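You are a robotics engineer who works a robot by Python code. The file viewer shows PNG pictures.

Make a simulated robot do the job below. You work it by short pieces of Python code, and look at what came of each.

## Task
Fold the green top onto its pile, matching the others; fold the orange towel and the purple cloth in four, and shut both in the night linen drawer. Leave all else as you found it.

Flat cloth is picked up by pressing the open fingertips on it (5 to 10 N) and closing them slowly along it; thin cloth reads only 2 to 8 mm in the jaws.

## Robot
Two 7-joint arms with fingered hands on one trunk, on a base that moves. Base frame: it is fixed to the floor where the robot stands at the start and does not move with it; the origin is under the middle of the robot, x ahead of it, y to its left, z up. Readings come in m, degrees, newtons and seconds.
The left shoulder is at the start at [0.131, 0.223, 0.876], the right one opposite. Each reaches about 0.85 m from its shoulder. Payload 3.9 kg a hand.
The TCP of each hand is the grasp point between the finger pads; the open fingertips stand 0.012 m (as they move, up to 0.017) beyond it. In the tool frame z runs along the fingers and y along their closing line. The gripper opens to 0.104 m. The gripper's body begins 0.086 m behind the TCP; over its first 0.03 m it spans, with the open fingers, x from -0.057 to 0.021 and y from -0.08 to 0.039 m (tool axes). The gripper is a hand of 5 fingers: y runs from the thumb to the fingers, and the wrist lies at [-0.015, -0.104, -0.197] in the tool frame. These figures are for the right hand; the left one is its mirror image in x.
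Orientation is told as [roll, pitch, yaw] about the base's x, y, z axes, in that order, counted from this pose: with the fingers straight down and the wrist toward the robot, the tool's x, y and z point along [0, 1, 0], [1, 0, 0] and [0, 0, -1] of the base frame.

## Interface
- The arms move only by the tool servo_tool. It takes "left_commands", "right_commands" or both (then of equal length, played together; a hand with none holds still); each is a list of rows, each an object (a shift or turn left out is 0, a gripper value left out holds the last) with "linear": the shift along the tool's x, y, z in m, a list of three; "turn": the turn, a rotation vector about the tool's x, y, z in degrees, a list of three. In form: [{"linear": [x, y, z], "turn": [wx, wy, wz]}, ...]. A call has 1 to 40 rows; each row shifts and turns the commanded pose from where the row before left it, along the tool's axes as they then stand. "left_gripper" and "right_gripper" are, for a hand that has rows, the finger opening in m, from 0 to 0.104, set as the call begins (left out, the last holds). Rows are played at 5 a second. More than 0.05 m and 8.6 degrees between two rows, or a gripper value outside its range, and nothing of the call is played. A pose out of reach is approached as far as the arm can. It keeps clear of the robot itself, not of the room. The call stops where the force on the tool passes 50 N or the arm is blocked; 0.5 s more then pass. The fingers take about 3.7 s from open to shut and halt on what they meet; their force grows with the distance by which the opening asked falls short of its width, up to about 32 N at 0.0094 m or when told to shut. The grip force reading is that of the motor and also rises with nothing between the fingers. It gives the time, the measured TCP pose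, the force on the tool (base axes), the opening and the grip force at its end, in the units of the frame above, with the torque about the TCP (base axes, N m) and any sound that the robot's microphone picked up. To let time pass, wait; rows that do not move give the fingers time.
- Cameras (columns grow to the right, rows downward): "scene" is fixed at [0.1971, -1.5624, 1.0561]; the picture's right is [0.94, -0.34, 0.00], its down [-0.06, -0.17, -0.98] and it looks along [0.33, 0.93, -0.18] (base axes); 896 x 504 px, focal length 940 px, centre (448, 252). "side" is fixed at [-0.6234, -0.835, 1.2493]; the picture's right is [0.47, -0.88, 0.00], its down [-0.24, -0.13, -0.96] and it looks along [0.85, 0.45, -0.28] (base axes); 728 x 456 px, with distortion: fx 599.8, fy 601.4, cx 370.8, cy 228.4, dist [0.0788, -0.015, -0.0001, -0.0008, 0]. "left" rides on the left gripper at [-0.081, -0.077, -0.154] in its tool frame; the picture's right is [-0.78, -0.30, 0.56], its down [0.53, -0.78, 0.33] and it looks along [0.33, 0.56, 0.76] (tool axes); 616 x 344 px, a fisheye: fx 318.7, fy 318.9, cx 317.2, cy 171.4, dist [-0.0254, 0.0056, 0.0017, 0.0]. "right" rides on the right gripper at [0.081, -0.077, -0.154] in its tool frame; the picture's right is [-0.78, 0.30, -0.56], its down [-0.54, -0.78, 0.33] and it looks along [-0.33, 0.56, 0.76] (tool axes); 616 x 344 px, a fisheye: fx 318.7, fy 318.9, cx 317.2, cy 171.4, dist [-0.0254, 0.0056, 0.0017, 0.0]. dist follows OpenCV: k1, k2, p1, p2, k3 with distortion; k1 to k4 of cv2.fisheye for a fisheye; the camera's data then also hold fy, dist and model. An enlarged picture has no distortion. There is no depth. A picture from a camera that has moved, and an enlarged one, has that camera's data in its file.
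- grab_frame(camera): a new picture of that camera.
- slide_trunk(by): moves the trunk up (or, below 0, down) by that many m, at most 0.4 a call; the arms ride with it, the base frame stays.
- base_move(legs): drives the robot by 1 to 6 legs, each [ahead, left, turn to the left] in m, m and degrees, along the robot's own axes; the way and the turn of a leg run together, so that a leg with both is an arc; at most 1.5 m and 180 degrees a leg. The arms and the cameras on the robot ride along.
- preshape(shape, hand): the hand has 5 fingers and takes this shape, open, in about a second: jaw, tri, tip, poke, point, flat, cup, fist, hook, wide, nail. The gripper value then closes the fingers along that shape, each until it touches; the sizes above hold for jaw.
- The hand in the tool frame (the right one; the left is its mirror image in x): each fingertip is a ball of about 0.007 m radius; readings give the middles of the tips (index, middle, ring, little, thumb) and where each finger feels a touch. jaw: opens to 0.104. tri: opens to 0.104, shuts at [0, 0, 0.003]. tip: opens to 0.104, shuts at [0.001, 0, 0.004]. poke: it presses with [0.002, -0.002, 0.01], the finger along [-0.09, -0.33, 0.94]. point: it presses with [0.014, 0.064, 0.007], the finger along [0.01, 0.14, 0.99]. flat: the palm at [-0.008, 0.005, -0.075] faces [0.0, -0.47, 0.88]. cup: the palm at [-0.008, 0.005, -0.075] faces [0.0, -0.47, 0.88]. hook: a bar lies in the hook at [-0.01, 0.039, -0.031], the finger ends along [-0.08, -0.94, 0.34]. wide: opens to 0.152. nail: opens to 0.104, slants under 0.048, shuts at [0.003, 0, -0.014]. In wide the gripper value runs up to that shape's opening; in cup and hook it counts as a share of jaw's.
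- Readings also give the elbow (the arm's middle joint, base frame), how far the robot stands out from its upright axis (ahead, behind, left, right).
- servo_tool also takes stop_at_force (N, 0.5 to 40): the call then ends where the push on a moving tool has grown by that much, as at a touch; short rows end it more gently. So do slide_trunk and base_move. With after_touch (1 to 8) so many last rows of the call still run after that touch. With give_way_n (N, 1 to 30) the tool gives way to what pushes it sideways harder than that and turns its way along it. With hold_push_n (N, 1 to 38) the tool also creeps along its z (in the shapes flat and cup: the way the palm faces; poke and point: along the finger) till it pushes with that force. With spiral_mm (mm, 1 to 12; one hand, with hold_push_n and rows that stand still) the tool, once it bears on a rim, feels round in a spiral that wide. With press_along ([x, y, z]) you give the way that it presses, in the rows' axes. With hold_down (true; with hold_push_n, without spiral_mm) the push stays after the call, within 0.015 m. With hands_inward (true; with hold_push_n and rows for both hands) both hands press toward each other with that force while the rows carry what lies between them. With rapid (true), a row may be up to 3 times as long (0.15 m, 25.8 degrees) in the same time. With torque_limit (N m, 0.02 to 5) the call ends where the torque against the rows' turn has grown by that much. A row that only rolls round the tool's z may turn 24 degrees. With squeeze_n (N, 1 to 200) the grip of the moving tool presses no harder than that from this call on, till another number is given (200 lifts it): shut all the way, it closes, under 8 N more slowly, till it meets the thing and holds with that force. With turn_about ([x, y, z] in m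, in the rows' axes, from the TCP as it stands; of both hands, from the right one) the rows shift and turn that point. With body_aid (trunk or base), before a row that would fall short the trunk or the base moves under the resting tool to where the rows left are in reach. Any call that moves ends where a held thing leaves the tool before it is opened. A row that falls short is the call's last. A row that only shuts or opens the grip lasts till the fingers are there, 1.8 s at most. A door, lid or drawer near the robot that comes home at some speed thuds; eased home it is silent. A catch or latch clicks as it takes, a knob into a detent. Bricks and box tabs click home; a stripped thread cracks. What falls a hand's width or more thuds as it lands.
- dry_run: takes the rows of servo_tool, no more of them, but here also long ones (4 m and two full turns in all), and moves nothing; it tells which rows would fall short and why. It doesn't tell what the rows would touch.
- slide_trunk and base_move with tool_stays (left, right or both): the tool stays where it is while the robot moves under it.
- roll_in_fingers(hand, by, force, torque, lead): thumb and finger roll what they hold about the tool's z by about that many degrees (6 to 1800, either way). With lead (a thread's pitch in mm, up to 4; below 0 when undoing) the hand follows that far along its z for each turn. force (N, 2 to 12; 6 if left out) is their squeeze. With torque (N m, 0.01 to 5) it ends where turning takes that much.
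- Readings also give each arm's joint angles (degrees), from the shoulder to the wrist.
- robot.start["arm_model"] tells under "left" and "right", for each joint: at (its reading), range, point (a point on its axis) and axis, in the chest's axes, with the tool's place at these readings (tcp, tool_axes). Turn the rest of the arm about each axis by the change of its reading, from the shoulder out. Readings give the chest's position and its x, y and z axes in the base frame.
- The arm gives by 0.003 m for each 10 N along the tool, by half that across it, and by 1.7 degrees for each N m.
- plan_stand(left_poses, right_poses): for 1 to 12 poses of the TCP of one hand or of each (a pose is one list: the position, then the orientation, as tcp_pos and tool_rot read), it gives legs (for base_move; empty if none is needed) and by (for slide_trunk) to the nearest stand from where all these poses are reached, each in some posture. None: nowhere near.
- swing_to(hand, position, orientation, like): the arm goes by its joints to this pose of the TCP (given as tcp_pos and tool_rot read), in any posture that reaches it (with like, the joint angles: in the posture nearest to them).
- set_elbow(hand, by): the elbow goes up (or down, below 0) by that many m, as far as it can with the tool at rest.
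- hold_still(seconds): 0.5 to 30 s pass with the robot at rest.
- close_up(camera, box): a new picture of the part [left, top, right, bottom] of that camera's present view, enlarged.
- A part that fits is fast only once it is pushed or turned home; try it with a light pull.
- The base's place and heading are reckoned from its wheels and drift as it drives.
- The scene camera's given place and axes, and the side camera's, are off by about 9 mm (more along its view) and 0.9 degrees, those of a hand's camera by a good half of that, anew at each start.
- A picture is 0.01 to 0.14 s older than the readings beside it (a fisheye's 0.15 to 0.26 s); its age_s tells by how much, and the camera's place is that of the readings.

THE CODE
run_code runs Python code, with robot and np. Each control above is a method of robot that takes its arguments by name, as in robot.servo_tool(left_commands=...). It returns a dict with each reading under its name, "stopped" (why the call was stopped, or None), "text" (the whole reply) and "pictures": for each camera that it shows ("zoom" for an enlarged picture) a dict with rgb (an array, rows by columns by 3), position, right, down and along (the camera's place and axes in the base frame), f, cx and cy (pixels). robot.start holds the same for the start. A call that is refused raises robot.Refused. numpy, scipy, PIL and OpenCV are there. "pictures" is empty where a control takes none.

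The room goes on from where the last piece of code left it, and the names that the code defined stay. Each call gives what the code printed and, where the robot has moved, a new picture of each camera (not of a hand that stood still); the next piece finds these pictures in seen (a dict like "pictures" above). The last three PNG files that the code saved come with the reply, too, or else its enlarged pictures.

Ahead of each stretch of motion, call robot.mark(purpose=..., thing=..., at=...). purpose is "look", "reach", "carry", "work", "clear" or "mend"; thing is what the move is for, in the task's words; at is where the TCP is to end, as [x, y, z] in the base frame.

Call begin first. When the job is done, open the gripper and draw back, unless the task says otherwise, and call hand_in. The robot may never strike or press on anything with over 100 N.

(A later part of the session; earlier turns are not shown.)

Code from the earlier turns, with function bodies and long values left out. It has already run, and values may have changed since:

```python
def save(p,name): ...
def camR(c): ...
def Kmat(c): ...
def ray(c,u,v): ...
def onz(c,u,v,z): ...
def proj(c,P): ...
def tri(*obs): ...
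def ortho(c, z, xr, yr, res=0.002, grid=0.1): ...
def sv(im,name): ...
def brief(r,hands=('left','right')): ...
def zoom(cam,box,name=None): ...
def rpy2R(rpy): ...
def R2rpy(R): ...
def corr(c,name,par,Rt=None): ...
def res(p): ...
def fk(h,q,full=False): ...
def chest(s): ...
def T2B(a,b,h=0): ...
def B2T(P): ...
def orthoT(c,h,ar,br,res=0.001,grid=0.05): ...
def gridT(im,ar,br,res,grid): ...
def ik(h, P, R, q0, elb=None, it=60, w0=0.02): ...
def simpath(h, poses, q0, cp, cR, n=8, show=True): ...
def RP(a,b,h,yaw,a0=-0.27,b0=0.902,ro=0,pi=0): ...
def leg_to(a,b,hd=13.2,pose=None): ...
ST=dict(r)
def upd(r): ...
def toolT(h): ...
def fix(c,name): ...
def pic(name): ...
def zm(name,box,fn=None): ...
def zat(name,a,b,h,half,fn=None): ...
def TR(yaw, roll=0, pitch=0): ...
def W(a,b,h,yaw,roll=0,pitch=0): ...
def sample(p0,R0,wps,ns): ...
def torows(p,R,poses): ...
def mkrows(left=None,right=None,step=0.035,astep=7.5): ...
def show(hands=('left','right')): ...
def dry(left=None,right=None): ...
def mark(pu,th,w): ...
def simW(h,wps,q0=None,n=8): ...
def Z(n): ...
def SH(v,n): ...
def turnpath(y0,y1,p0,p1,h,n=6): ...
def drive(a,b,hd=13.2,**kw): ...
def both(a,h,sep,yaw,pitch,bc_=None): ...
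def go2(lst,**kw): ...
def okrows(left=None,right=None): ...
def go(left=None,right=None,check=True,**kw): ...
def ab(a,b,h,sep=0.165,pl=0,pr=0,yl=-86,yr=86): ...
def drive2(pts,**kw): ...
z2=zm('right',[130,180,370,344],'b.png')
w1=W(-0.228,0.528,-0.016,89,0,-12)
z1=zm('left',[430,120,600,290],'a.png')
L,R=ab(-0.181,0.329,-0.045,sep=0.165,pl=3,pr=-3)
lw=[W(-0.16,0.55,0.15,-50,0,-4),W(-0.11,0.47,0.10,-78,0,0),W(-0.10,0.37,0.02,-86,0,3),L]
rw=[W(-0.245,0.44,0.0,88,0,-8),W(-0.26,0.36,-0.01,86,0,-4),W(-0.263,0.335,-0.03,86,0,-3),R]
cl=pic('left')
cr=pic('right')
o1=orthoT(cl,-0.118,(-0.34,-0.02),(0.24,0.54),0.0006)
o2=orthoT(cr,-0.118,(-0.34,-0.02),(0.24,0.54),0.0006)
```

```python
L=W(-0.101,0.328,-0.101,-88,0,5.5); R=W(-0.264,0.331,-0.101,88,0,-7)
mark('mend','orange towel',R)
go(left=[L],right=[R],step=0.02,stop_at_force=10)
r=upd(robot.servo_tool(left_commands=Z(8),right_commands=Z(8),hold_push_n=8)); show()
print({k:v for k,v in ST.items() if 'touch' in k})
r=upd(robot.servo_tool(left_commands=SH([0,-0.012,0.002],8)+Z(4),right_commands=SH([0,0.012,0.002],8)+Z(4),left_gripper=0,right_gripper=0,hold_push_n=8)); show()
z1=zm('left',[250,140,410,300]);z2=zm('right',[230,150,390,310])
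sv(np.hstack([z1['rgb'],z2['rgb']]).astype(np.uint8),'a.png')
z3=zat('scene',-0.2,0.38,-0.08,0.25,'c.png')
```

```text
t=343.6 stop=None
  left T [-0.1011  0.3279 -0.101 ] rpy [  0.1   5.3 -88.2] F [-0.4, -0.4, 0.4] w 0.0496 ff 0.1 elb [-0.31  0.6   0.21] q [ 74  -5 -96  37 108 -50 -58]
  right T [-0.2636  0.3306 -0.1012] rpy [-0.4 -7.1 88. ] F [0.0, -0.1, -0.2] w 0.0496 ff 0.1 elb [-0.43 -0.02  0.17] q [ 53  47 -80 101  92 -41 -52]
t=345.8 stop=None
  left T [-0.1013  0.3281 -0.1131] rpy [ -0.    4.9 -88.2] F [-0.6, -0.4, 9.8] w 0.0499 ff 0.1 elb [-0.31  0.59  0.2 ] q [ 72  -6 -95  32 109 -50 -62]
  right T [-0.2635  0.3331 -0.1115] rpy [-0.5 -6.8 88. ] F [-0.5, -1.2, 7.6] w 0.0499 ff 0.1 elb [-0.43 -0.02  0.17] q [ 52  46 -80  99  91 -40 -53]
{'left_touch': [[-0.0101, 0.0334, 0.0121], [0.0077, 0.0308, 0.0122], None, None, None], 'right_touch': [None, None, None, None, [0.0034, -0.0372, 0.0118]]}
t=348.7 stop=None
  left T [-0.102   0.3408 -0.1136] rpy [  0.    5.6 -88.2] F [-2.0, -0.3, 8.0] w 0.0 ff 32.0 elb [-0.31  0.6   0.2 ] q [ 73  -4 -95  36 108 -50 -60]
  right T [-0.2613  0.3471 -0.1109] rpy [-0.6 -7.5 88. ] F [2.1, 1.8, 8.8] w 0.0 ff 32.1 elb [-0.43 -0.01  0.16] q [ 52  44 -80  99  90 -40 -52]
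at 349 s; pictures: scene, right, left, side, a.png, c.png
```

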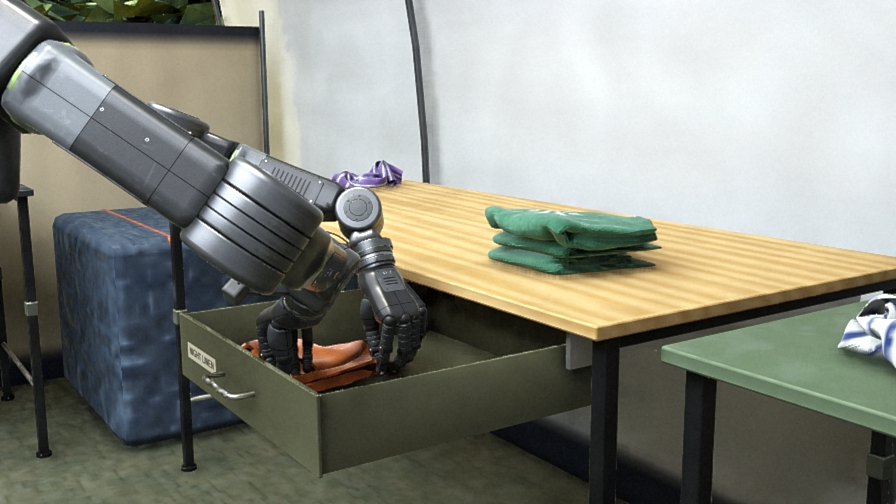

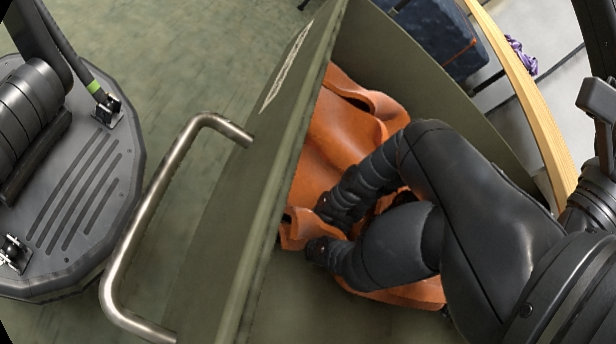

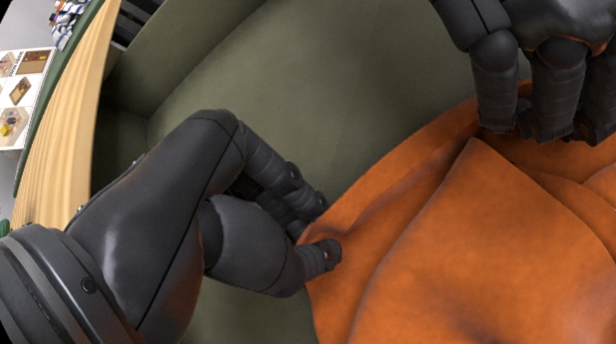

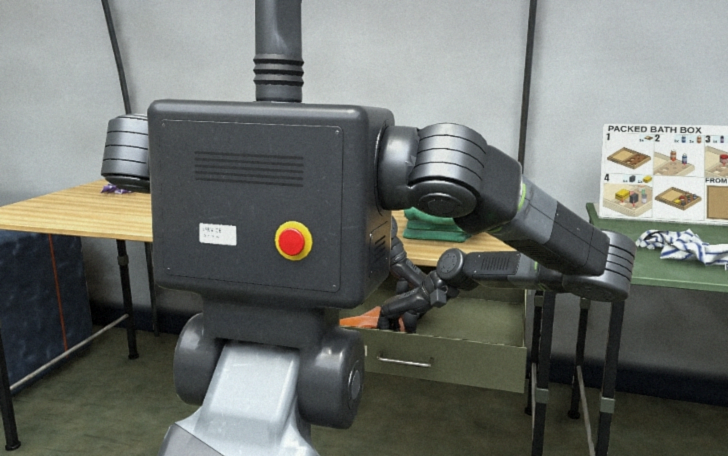

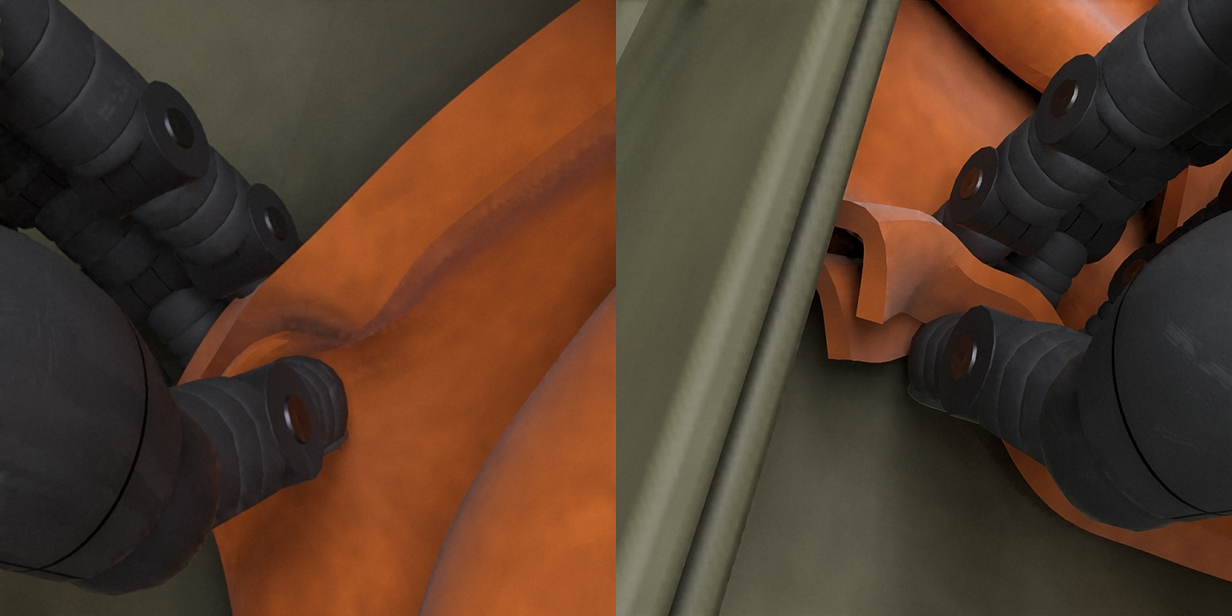

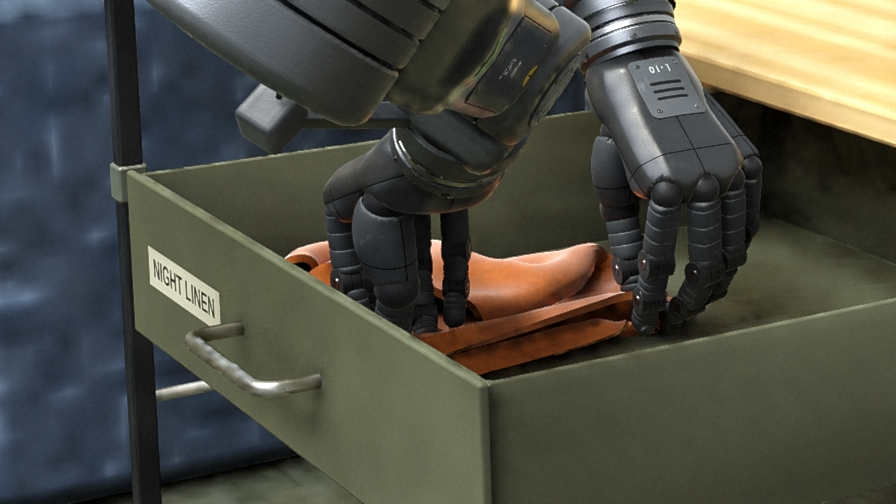

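```python
P=[(W(-0.101,0.345,-0.08,-88,0,4),W(-0.263,0.349,-0.078,88,0,-6)),
   (W(-0.100,0.37,0.03,-87,0,0),W(-0.264,0.371,0.03,87,0,-2)),
   (W(-0.100,0.37,0.19,-86,0,-3),W(-0.264,0.371,0.19,86,0,3))]
mark('mend','orange towel',P[-1][1])
go2(P[:1],step=0.01,quiet=True); go2(P[1:],step=0.02)
z1=zm('left',[250,140,410,300]);z2=zm('right',[230,150,390,310])
sv(np.hstack([z1['rgb'],z2['rgb']]).astype(np.uint8),'a.png')
z3=zat('scene',-0.18,0.37,0.04,0.36,'c.png')
```

```text
t=353.4 stop=None
  left T [-0.1005  0.3704  0.1894] rpy [ -0.2  -2.6 -86.1] F [-4.7, -1.9, -0.5] w 0.0 ff 31.8 elb [-0.29  0.72  0.35] q [ 99  16 -86  69 114 -63 -36]
  right T [-0.2643  0.3712  0.1893] rpy [-0.1  2.6 86.3] F [4.4, 1.5, -0.6] w 0.0 ff 31.9 elb [-0.35  0.    0.3 ] q [ 88  40 -68 117  98 -74 -11]
at 354 s; pictures: scene, right, left, side, a.png, c.png
```

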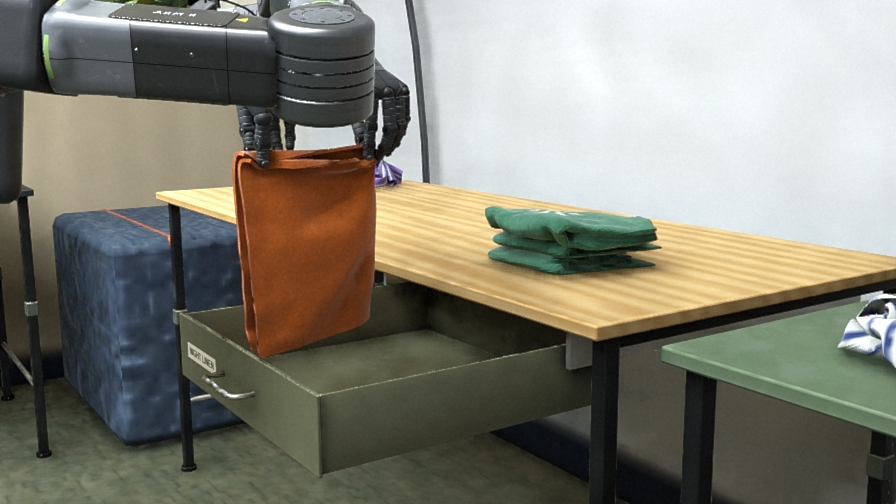

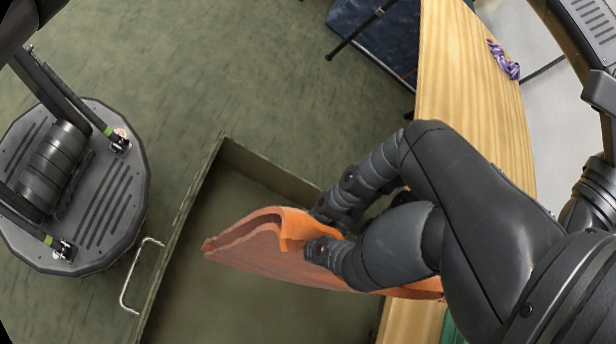

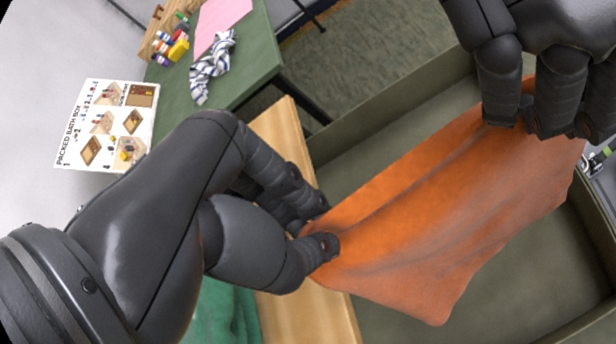

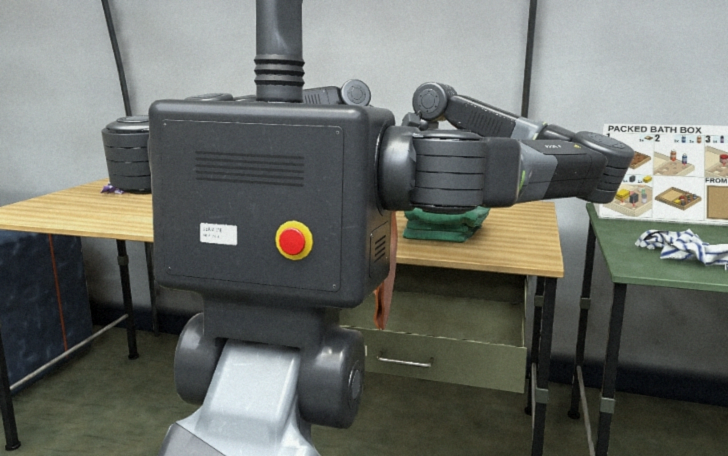

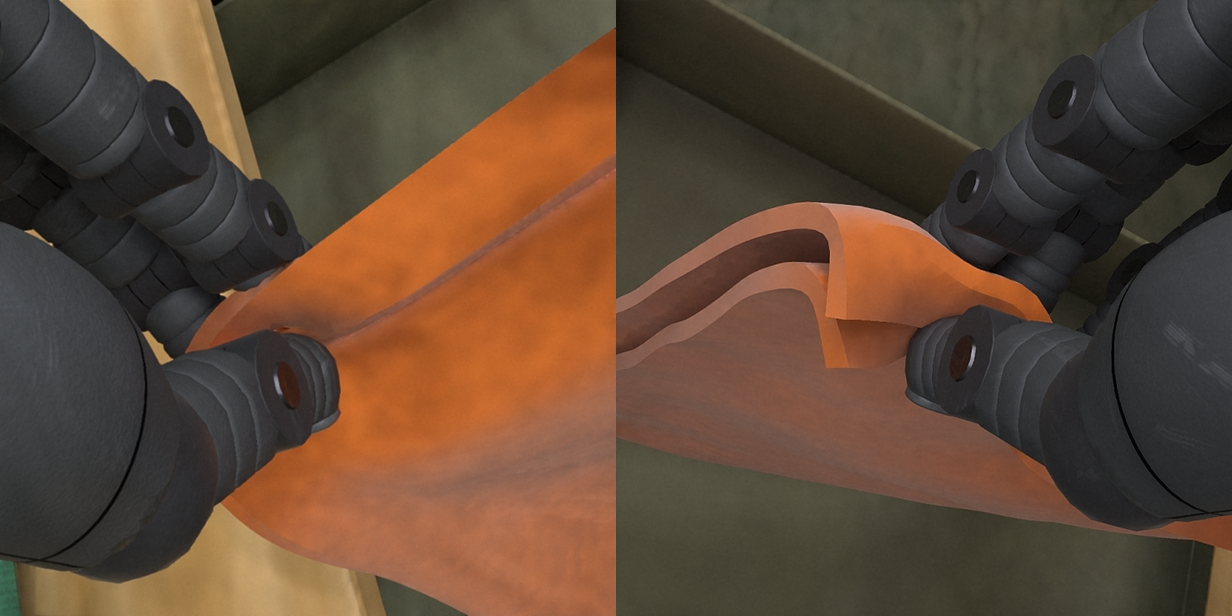

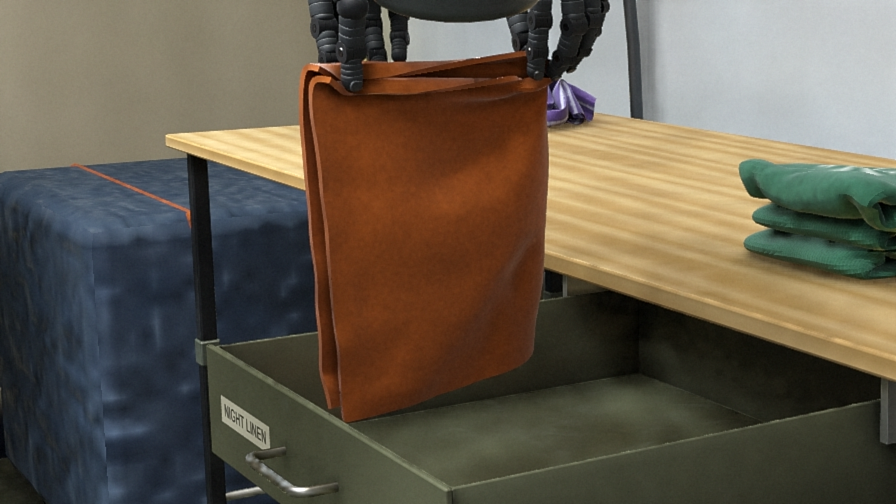

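```python
z1=zat('scene',-0.18,0.37,0.19,0.14,'a.png')
z2=zat('side',-0.18,0.37,0.0,0.2,'b.png')
cl=pic('left');cr=pic('right');cs=pic('scene')
for nm,c in(('cs',cs),):
    print(B2T(c['position']))
# lower corners
print('near',B2T(tri((z3,345,421),(cr,207,257))[0]) if isinstance(tri((z3,345,421),(cr,207,257)),tuple) else B2T(tri((z3,345,421),(cr,207,257))))
t=tri((z3,532,362),(cl,441,325)); print(t, B2T(t[0] if isinstance(t,tuple) else t))
z4=zm('left',[380,120,616,344],'c.png')
```

```text
[-0.7447 -0.7951  0.283 ]
near [-0.2696  0.3697 -0.0826]
(array([ 0.563 , -0.2079,  0.6957]), [0.0103, 0.0103]) [-0.0802  0.44   -0.081 ]
at 356 s; pictures: a.png, b.png, c.png
```

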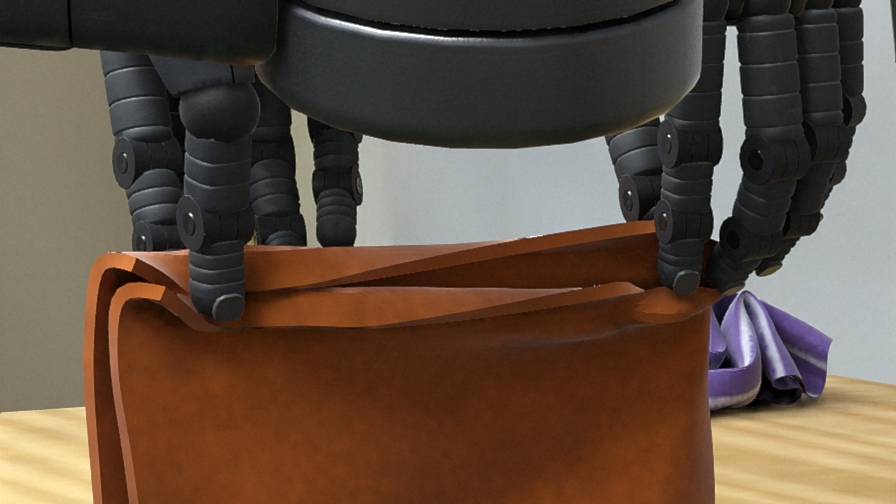

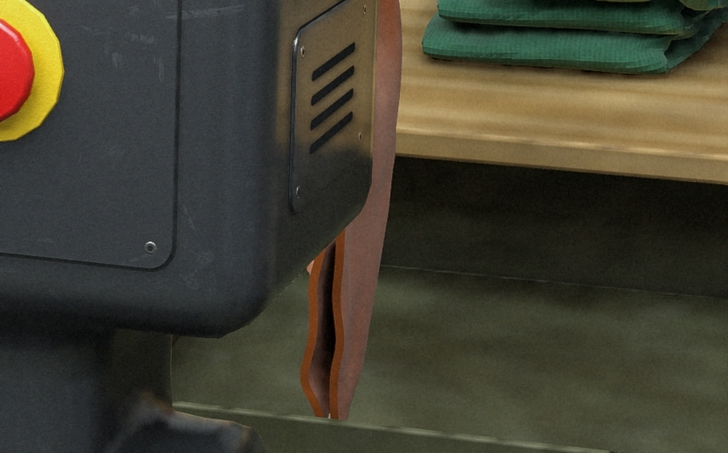

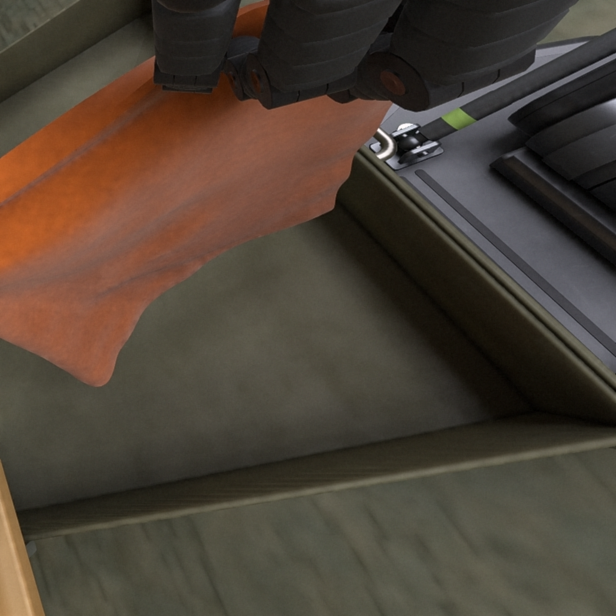

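```python
def ab2(b,h,pl=0,pr=0,a=-0.176,sep=0.160): return ab(a,b,h,sep=sep,pl=pl,pr=pr,yl=-87,yr=87)
P=[ab2(0.30,0.185,-3,3),ab2(0.275,0.165,-3,3),ab2(0.305,0.132,0,0),ab2(0.415,0.112,0,0),ab2(0.482,0.03,0,0)]
mark('mend','orange towel',P[-1][1])
go2(P,step=0.018)
cl=pic('left');cr=pic('right');cs=pic('scene')
o1=orthoT(cl,-0.118,(-0.34,-0.02),(0.24,0.54),0.0006);o2=orthoT(cr,-0.118,(-0.34,-0.02),(0.24,0.54),0.0006)
sv(np.hstack([o1,o2]),'a.png')
z3=zat('scene',-0.2,0.40,-0.06,0.25,'c.png')
```

```text
t=361.7 stop=None
  left T [-0.0949  0.4816  0.0294] rpy [  0.2  -0.5 -86.8] F [-1.7, -0.8, 0.0] w 0.0 ff 32.1 elb [-0.32  0.78  0.27] q [ 84  28 -89  72 111 -56 -53]
  right T [-0.2559  0.4823  0.0291] rpy [ 0.3  0.4 87. ] F [1.3, 0.4, -0.2] w 0.0 ff 31.5 elb [-0.33  0.09  0.21] q [ 72  24 -81 105  75 -59 -10]
at 362 s; pictures: scene, right, left, side, a.png, c.png
```

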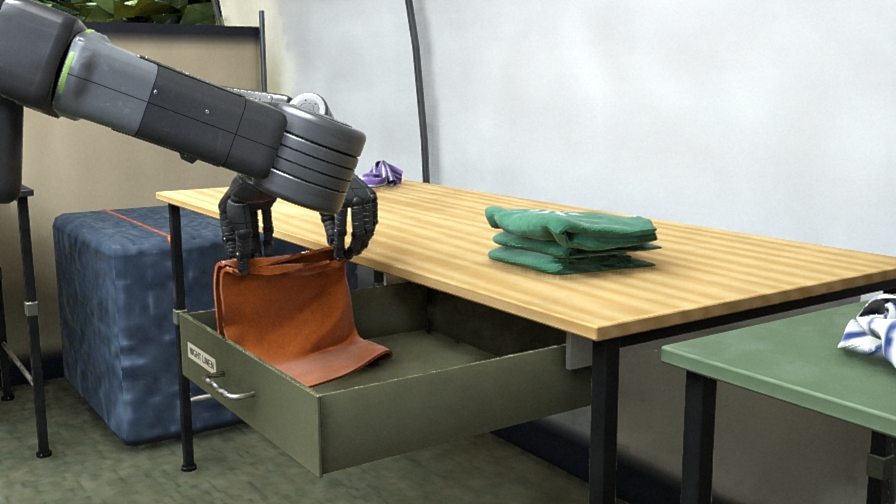

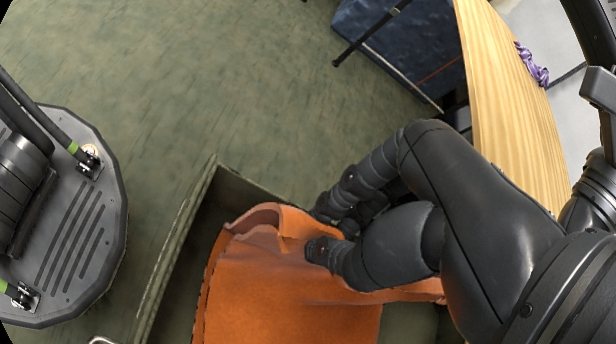

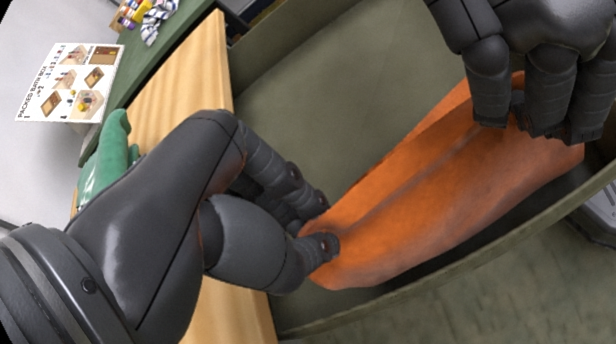

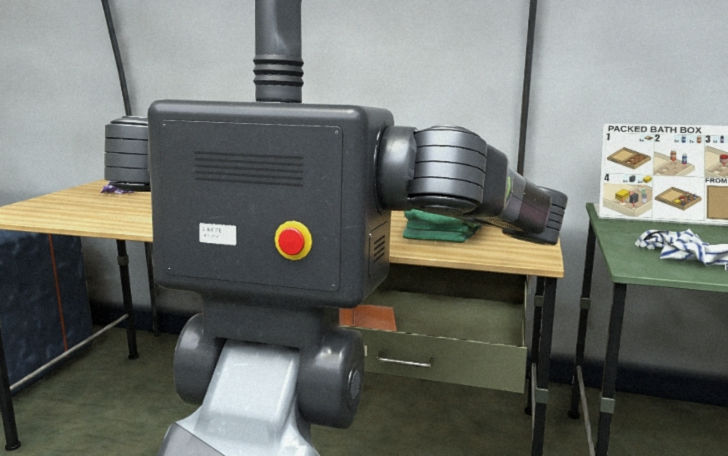

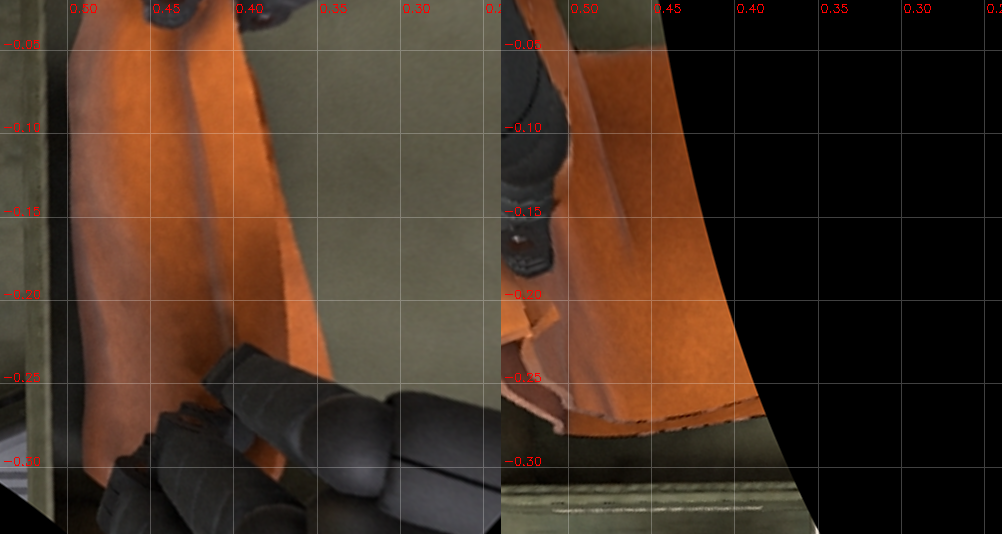

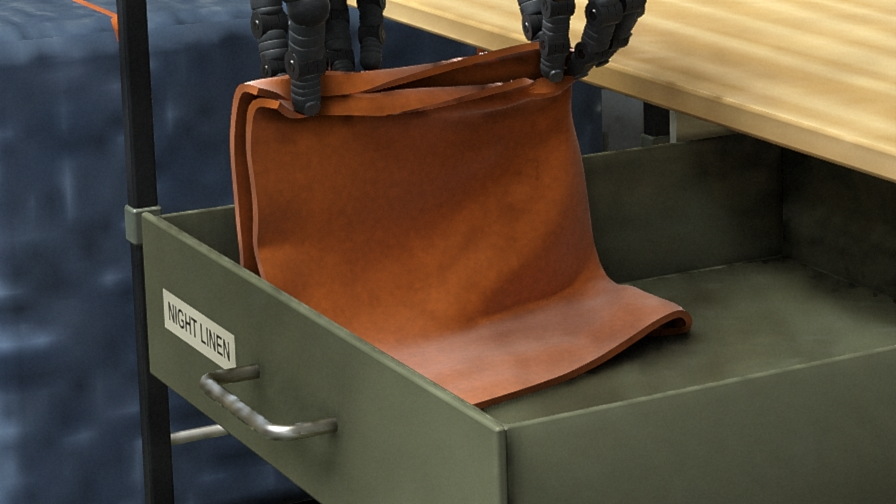

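```python
z1=zat('scene',-0.16,0.37,-0.115,0.12,'a.png')
z2=zat('side',-0.16,0.38,-0.115,0.13,'b.png')
sv(orthoT(z1,-0.118,(-0.34,-0.02),(0.24,0.54),0.0006),'c.png')
```

```text
at 362 s; pictures: a.png, b.png, c.png
```

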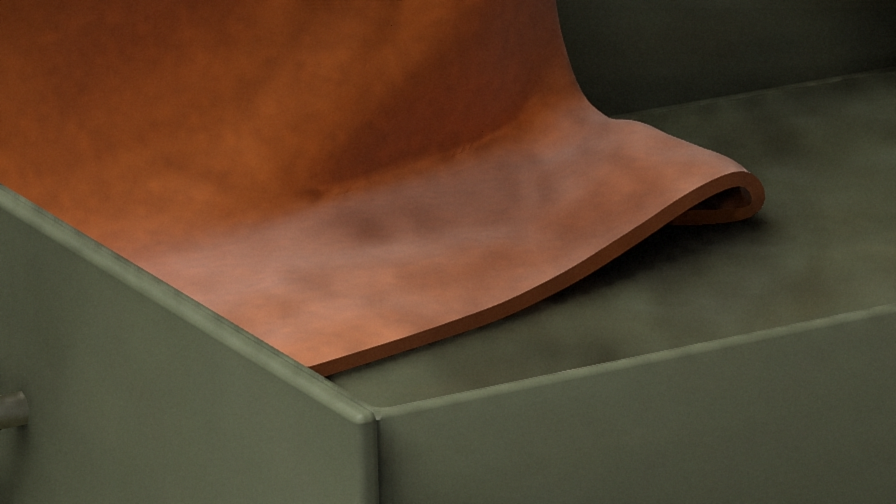

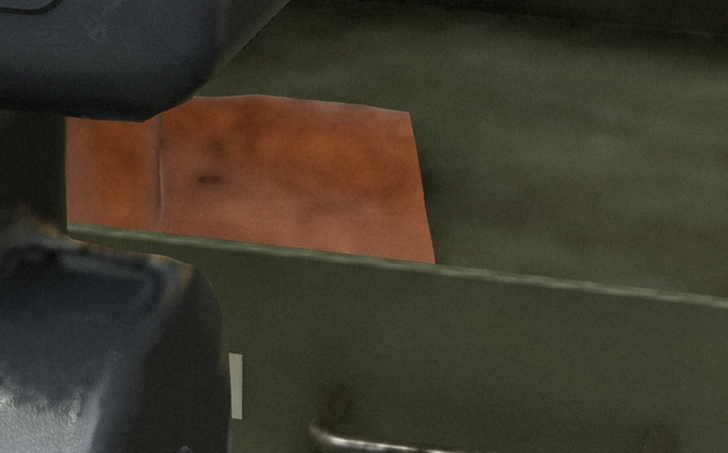

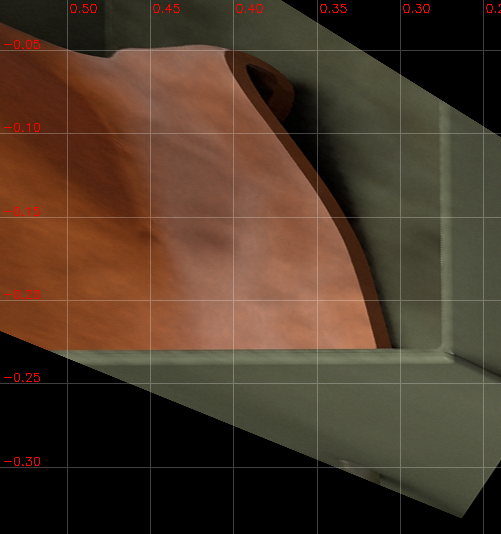

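```python
P=[ab2(0.43,0.13,0,0),ab2(0.34,0.178,-3,3),ab2(0.20,0.178,-3,3),ab2(0.165,0.16,-3,3),ab2(0.18,0.135,0,0),ab2(0.24,0.108,0,0),ab2(0.40,0.104,0,0)]
print(okrows([p[0] for p in P],[p[1] for p in P]))
```

```text
DRY: left hand would fall short: row 7, 8 (row 7: joint 2 at its end (1 is at the shoulder); short by 0.021 m and 0.0 degrees; another posture of the arm reaches the last pose; with body_aid the robot looks for a place from which the rows are in reach)
left fingertips at the last pose, as now bent (base frame): [[0.552, -0.255, 0.876], [0.569, -0.249, 0.875], [0.583, -0.243, 0.88], [0.597, -0.24, 0.892], [0.552, -0.24, 0.877]]
right fingertips at the last pose, as now bent (base frame): [[0.392, -0.284, 0.876], [0.413, -0.28, 0.877], [0.427, -0.285, 0.882], [0.442, -0.278, 0.893], [0.402, -0.3, 0.8
False
at 362 s; pictures: scene, side
```

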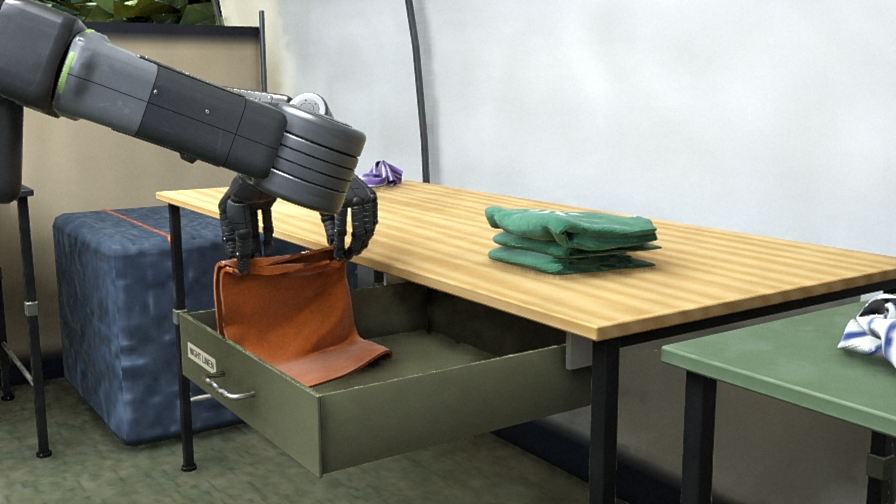

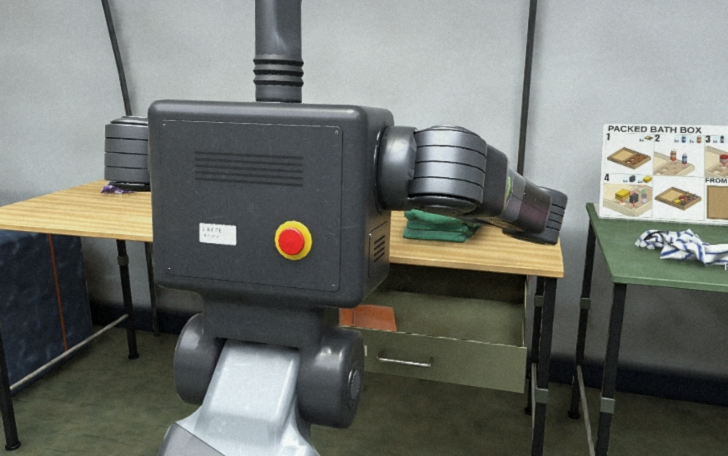

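```python
P=[ab2(0.43,0.13,0,0),ab2(0.34,0.178,-6,3),ab2(0.22,0.178,-12,4),ab2(0.19,0.16,-14,4),ab2(0.20,0.135,-12,2),ab2(0.25,0.108,-8,0),ab2(0.41,0.104,0,0)]
if okrows([p[0] for p in P],[p[1] for p in P]):
    mark('mend','orange towel',P[-1][1])
    go2(P[:4],step=0.024)
    z1=zat('scene',-0.16,0.22,-0.02,0.25,'a.png')
    go2(P[4:],step=0.018)
    z2=zat('scene',-0.16,0.37,-0.09,0.15,'b.png')
    z3=zat('side',-0.16,0.36,-0.1,0.15,'c.png')
```

```text
t=365.7 stop=None
  left T [-0.0957  0.1887  0.1595] rpy [ -0.1 -13.7 -87.1] F [-2.9, -1.0, -0.1] w 0.0 ff 31.6 elb [-0.29  0.57  0.32] q [ 92 -11 -82  42 116 -53 -46]
  right T [-0.258   0.1873  0.1596] rpy [-0.4  3.7 87. ] F [2.1, 1.5, -0.7] w 0.0 ff 31.7 elb [-0.47 -0.1   0.3 ] q [ 78  68 -62 114 110 -78 -42]
t=369.9 stop=None
  left T [-0.0958  0.4107  0.1034] rpy [ -0.   -0.2 -86.7] F [-1.5, -0.8, 0.0] w 0.0 ff 31.5 elb [-0.29  0.74  0.31] q [ 92  20 -90  71 112 -58 -43]
  right T [-0.2544  0.412   0.1038] rpy [ 0.1  0.4 86.9] F [1.5, 0.3, -0.3] w 0.0 ff 32.4 elb [-0.35  0.03  0.25] q [ 77  36 -74 113  87 -65 -13]
at 371 s; pictures: scene, right, left, side, a.png, b.png, c.png
```

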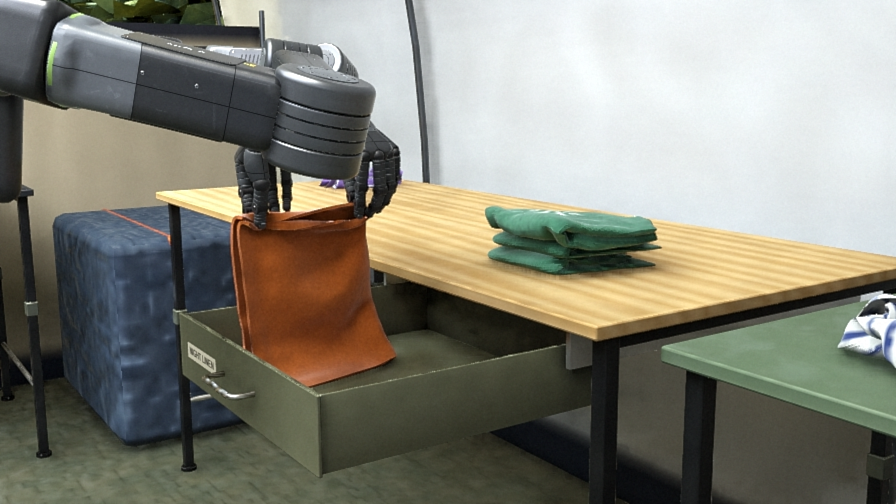

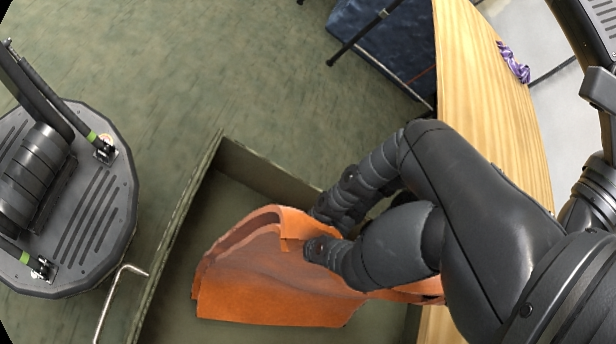

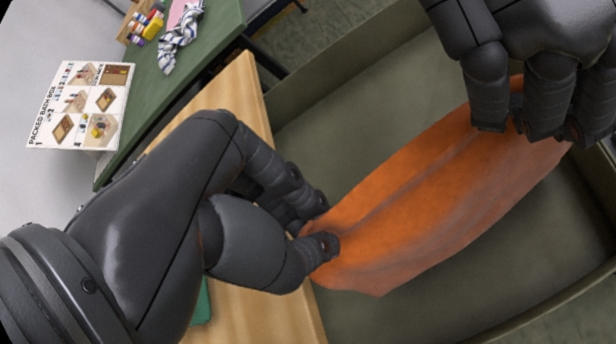

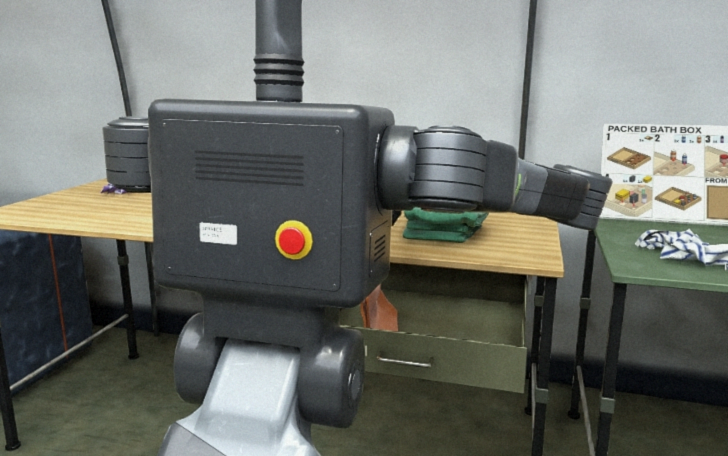

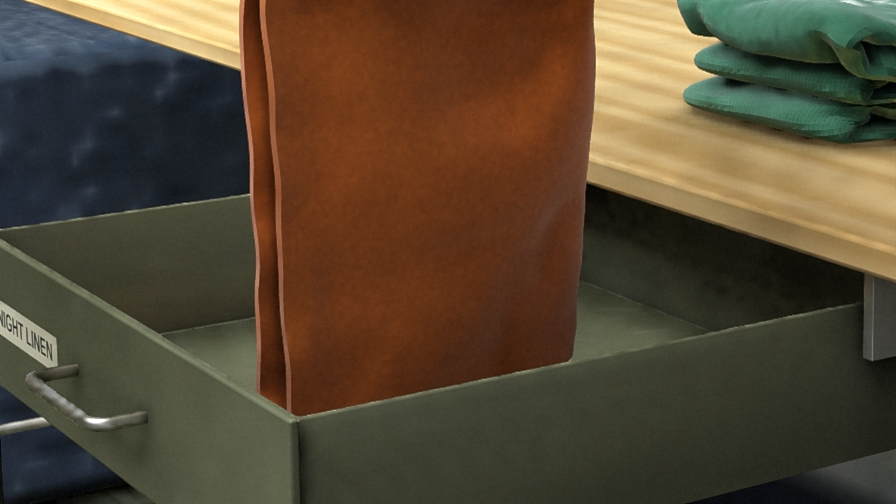

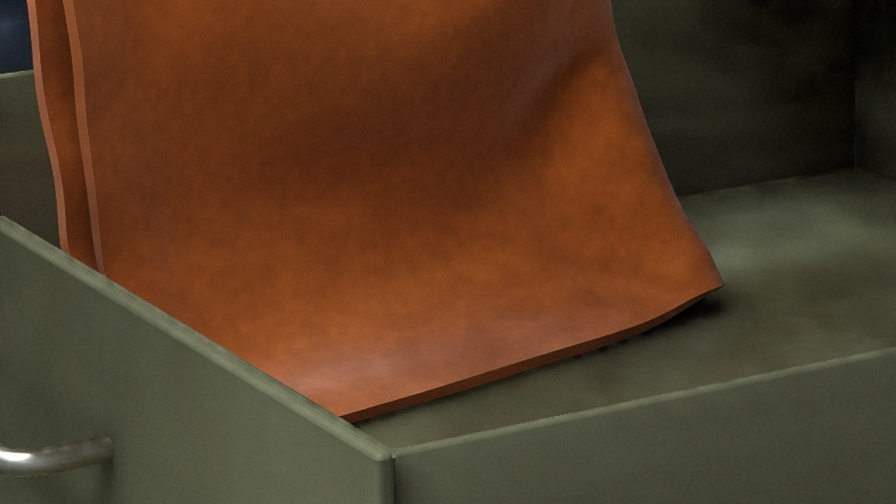

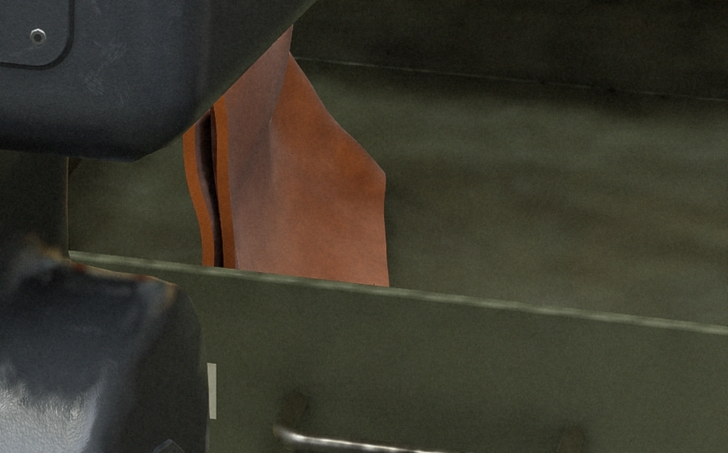

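```python
cr=pic('right')
zr=zm('right',[170,180,390,344],'b.png')
o2=orthoT(zr,-0.120,(-0.34,-0.02),(0.24,0.54),0.0006)
o1=orthoT(z2,-0.120,(-0.34,-0.02),(0.24,0.54),0.0006)
sv(np.hstack([o1,o2]),'a.png')
t=tri((z2,722,288),(cr,342,327),(z3,385,176)); print(B2T(t[0]),t[1])
```

```text
[-0.0458  0.3841 -0.1249] [0.0021, 0.0058, 0.0068]
at 371 s; pictures: b.png, a.png
```

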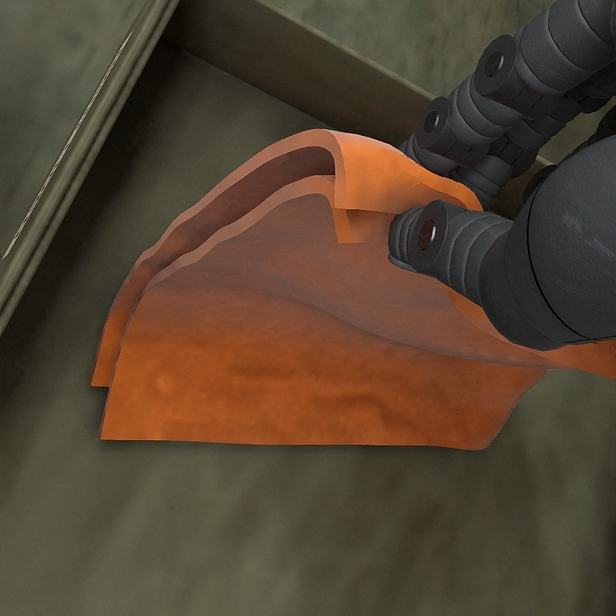

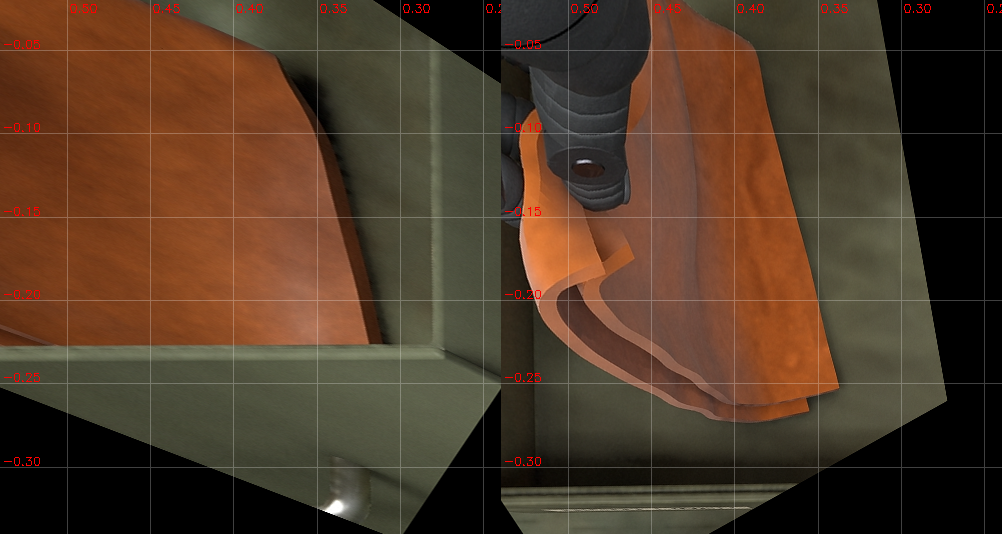

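```python
def ab3(b,h,pl=0,pr=0,a=-0.174,sep=0.160,ro=5.0,db=0):
    dz=sep/2*np.sin(np.radians(ro))
    return W(a+sep/2,b+db/2,h-dz,-87,-ro,pl),W(a-sep/2,b-db/2,h+dz,87,ro,pr)
P=[ab3(0.37,0.145,-2,1,ro=3),ab3(0.29,0.165,-6,3),ab3(0.245,0.158,-8,3),ab3(0.25,0.132,-8,2),ab3(0.29,0.108,-5,0),ab3(0.395,0.104,0,0)]
mark('mend','orange towel',P[-1][1])
go2(P,step=0.02)
z2=zat('scene',-0.16,0.37,-0.09,0.15,'b.png')
zr=zm('right',[170,180,390,344],'c.png')
o2=orthoT(zr,-0.120,(-0.34,-0.02),(0.24,0.54),0.0006)
o1=orthoT(z2,-0.120,(-0.34,-0.02),(0.24,0.54),0.0006)
sv(np.hstack([o1,o2]),'a.png')
```

```text
t=376.1 stop=None
  left T [-0.0945  0.3947  0.0965] rpy [ -4.8  -0.2 -87.1] F [-2.6, -1.4, 0.1] w 0.0 ff 31.6 elb [-0.29  0.71  0.3 ] q [ 91  15 -88  63 115 -63 -45]
  right T [-0.2541  0.3937  0.1111] rpy [ 5.  -0.2 86.9] F [2.3, 0.9, -0.6] w 0.0 ff 32.0 elb [-0.35  0.02  0.25] q [ 77  38 -71 111  94 -68 -17]
at 377 s; pictures: scene, right, left, side, b.png, c.png, a.png
```

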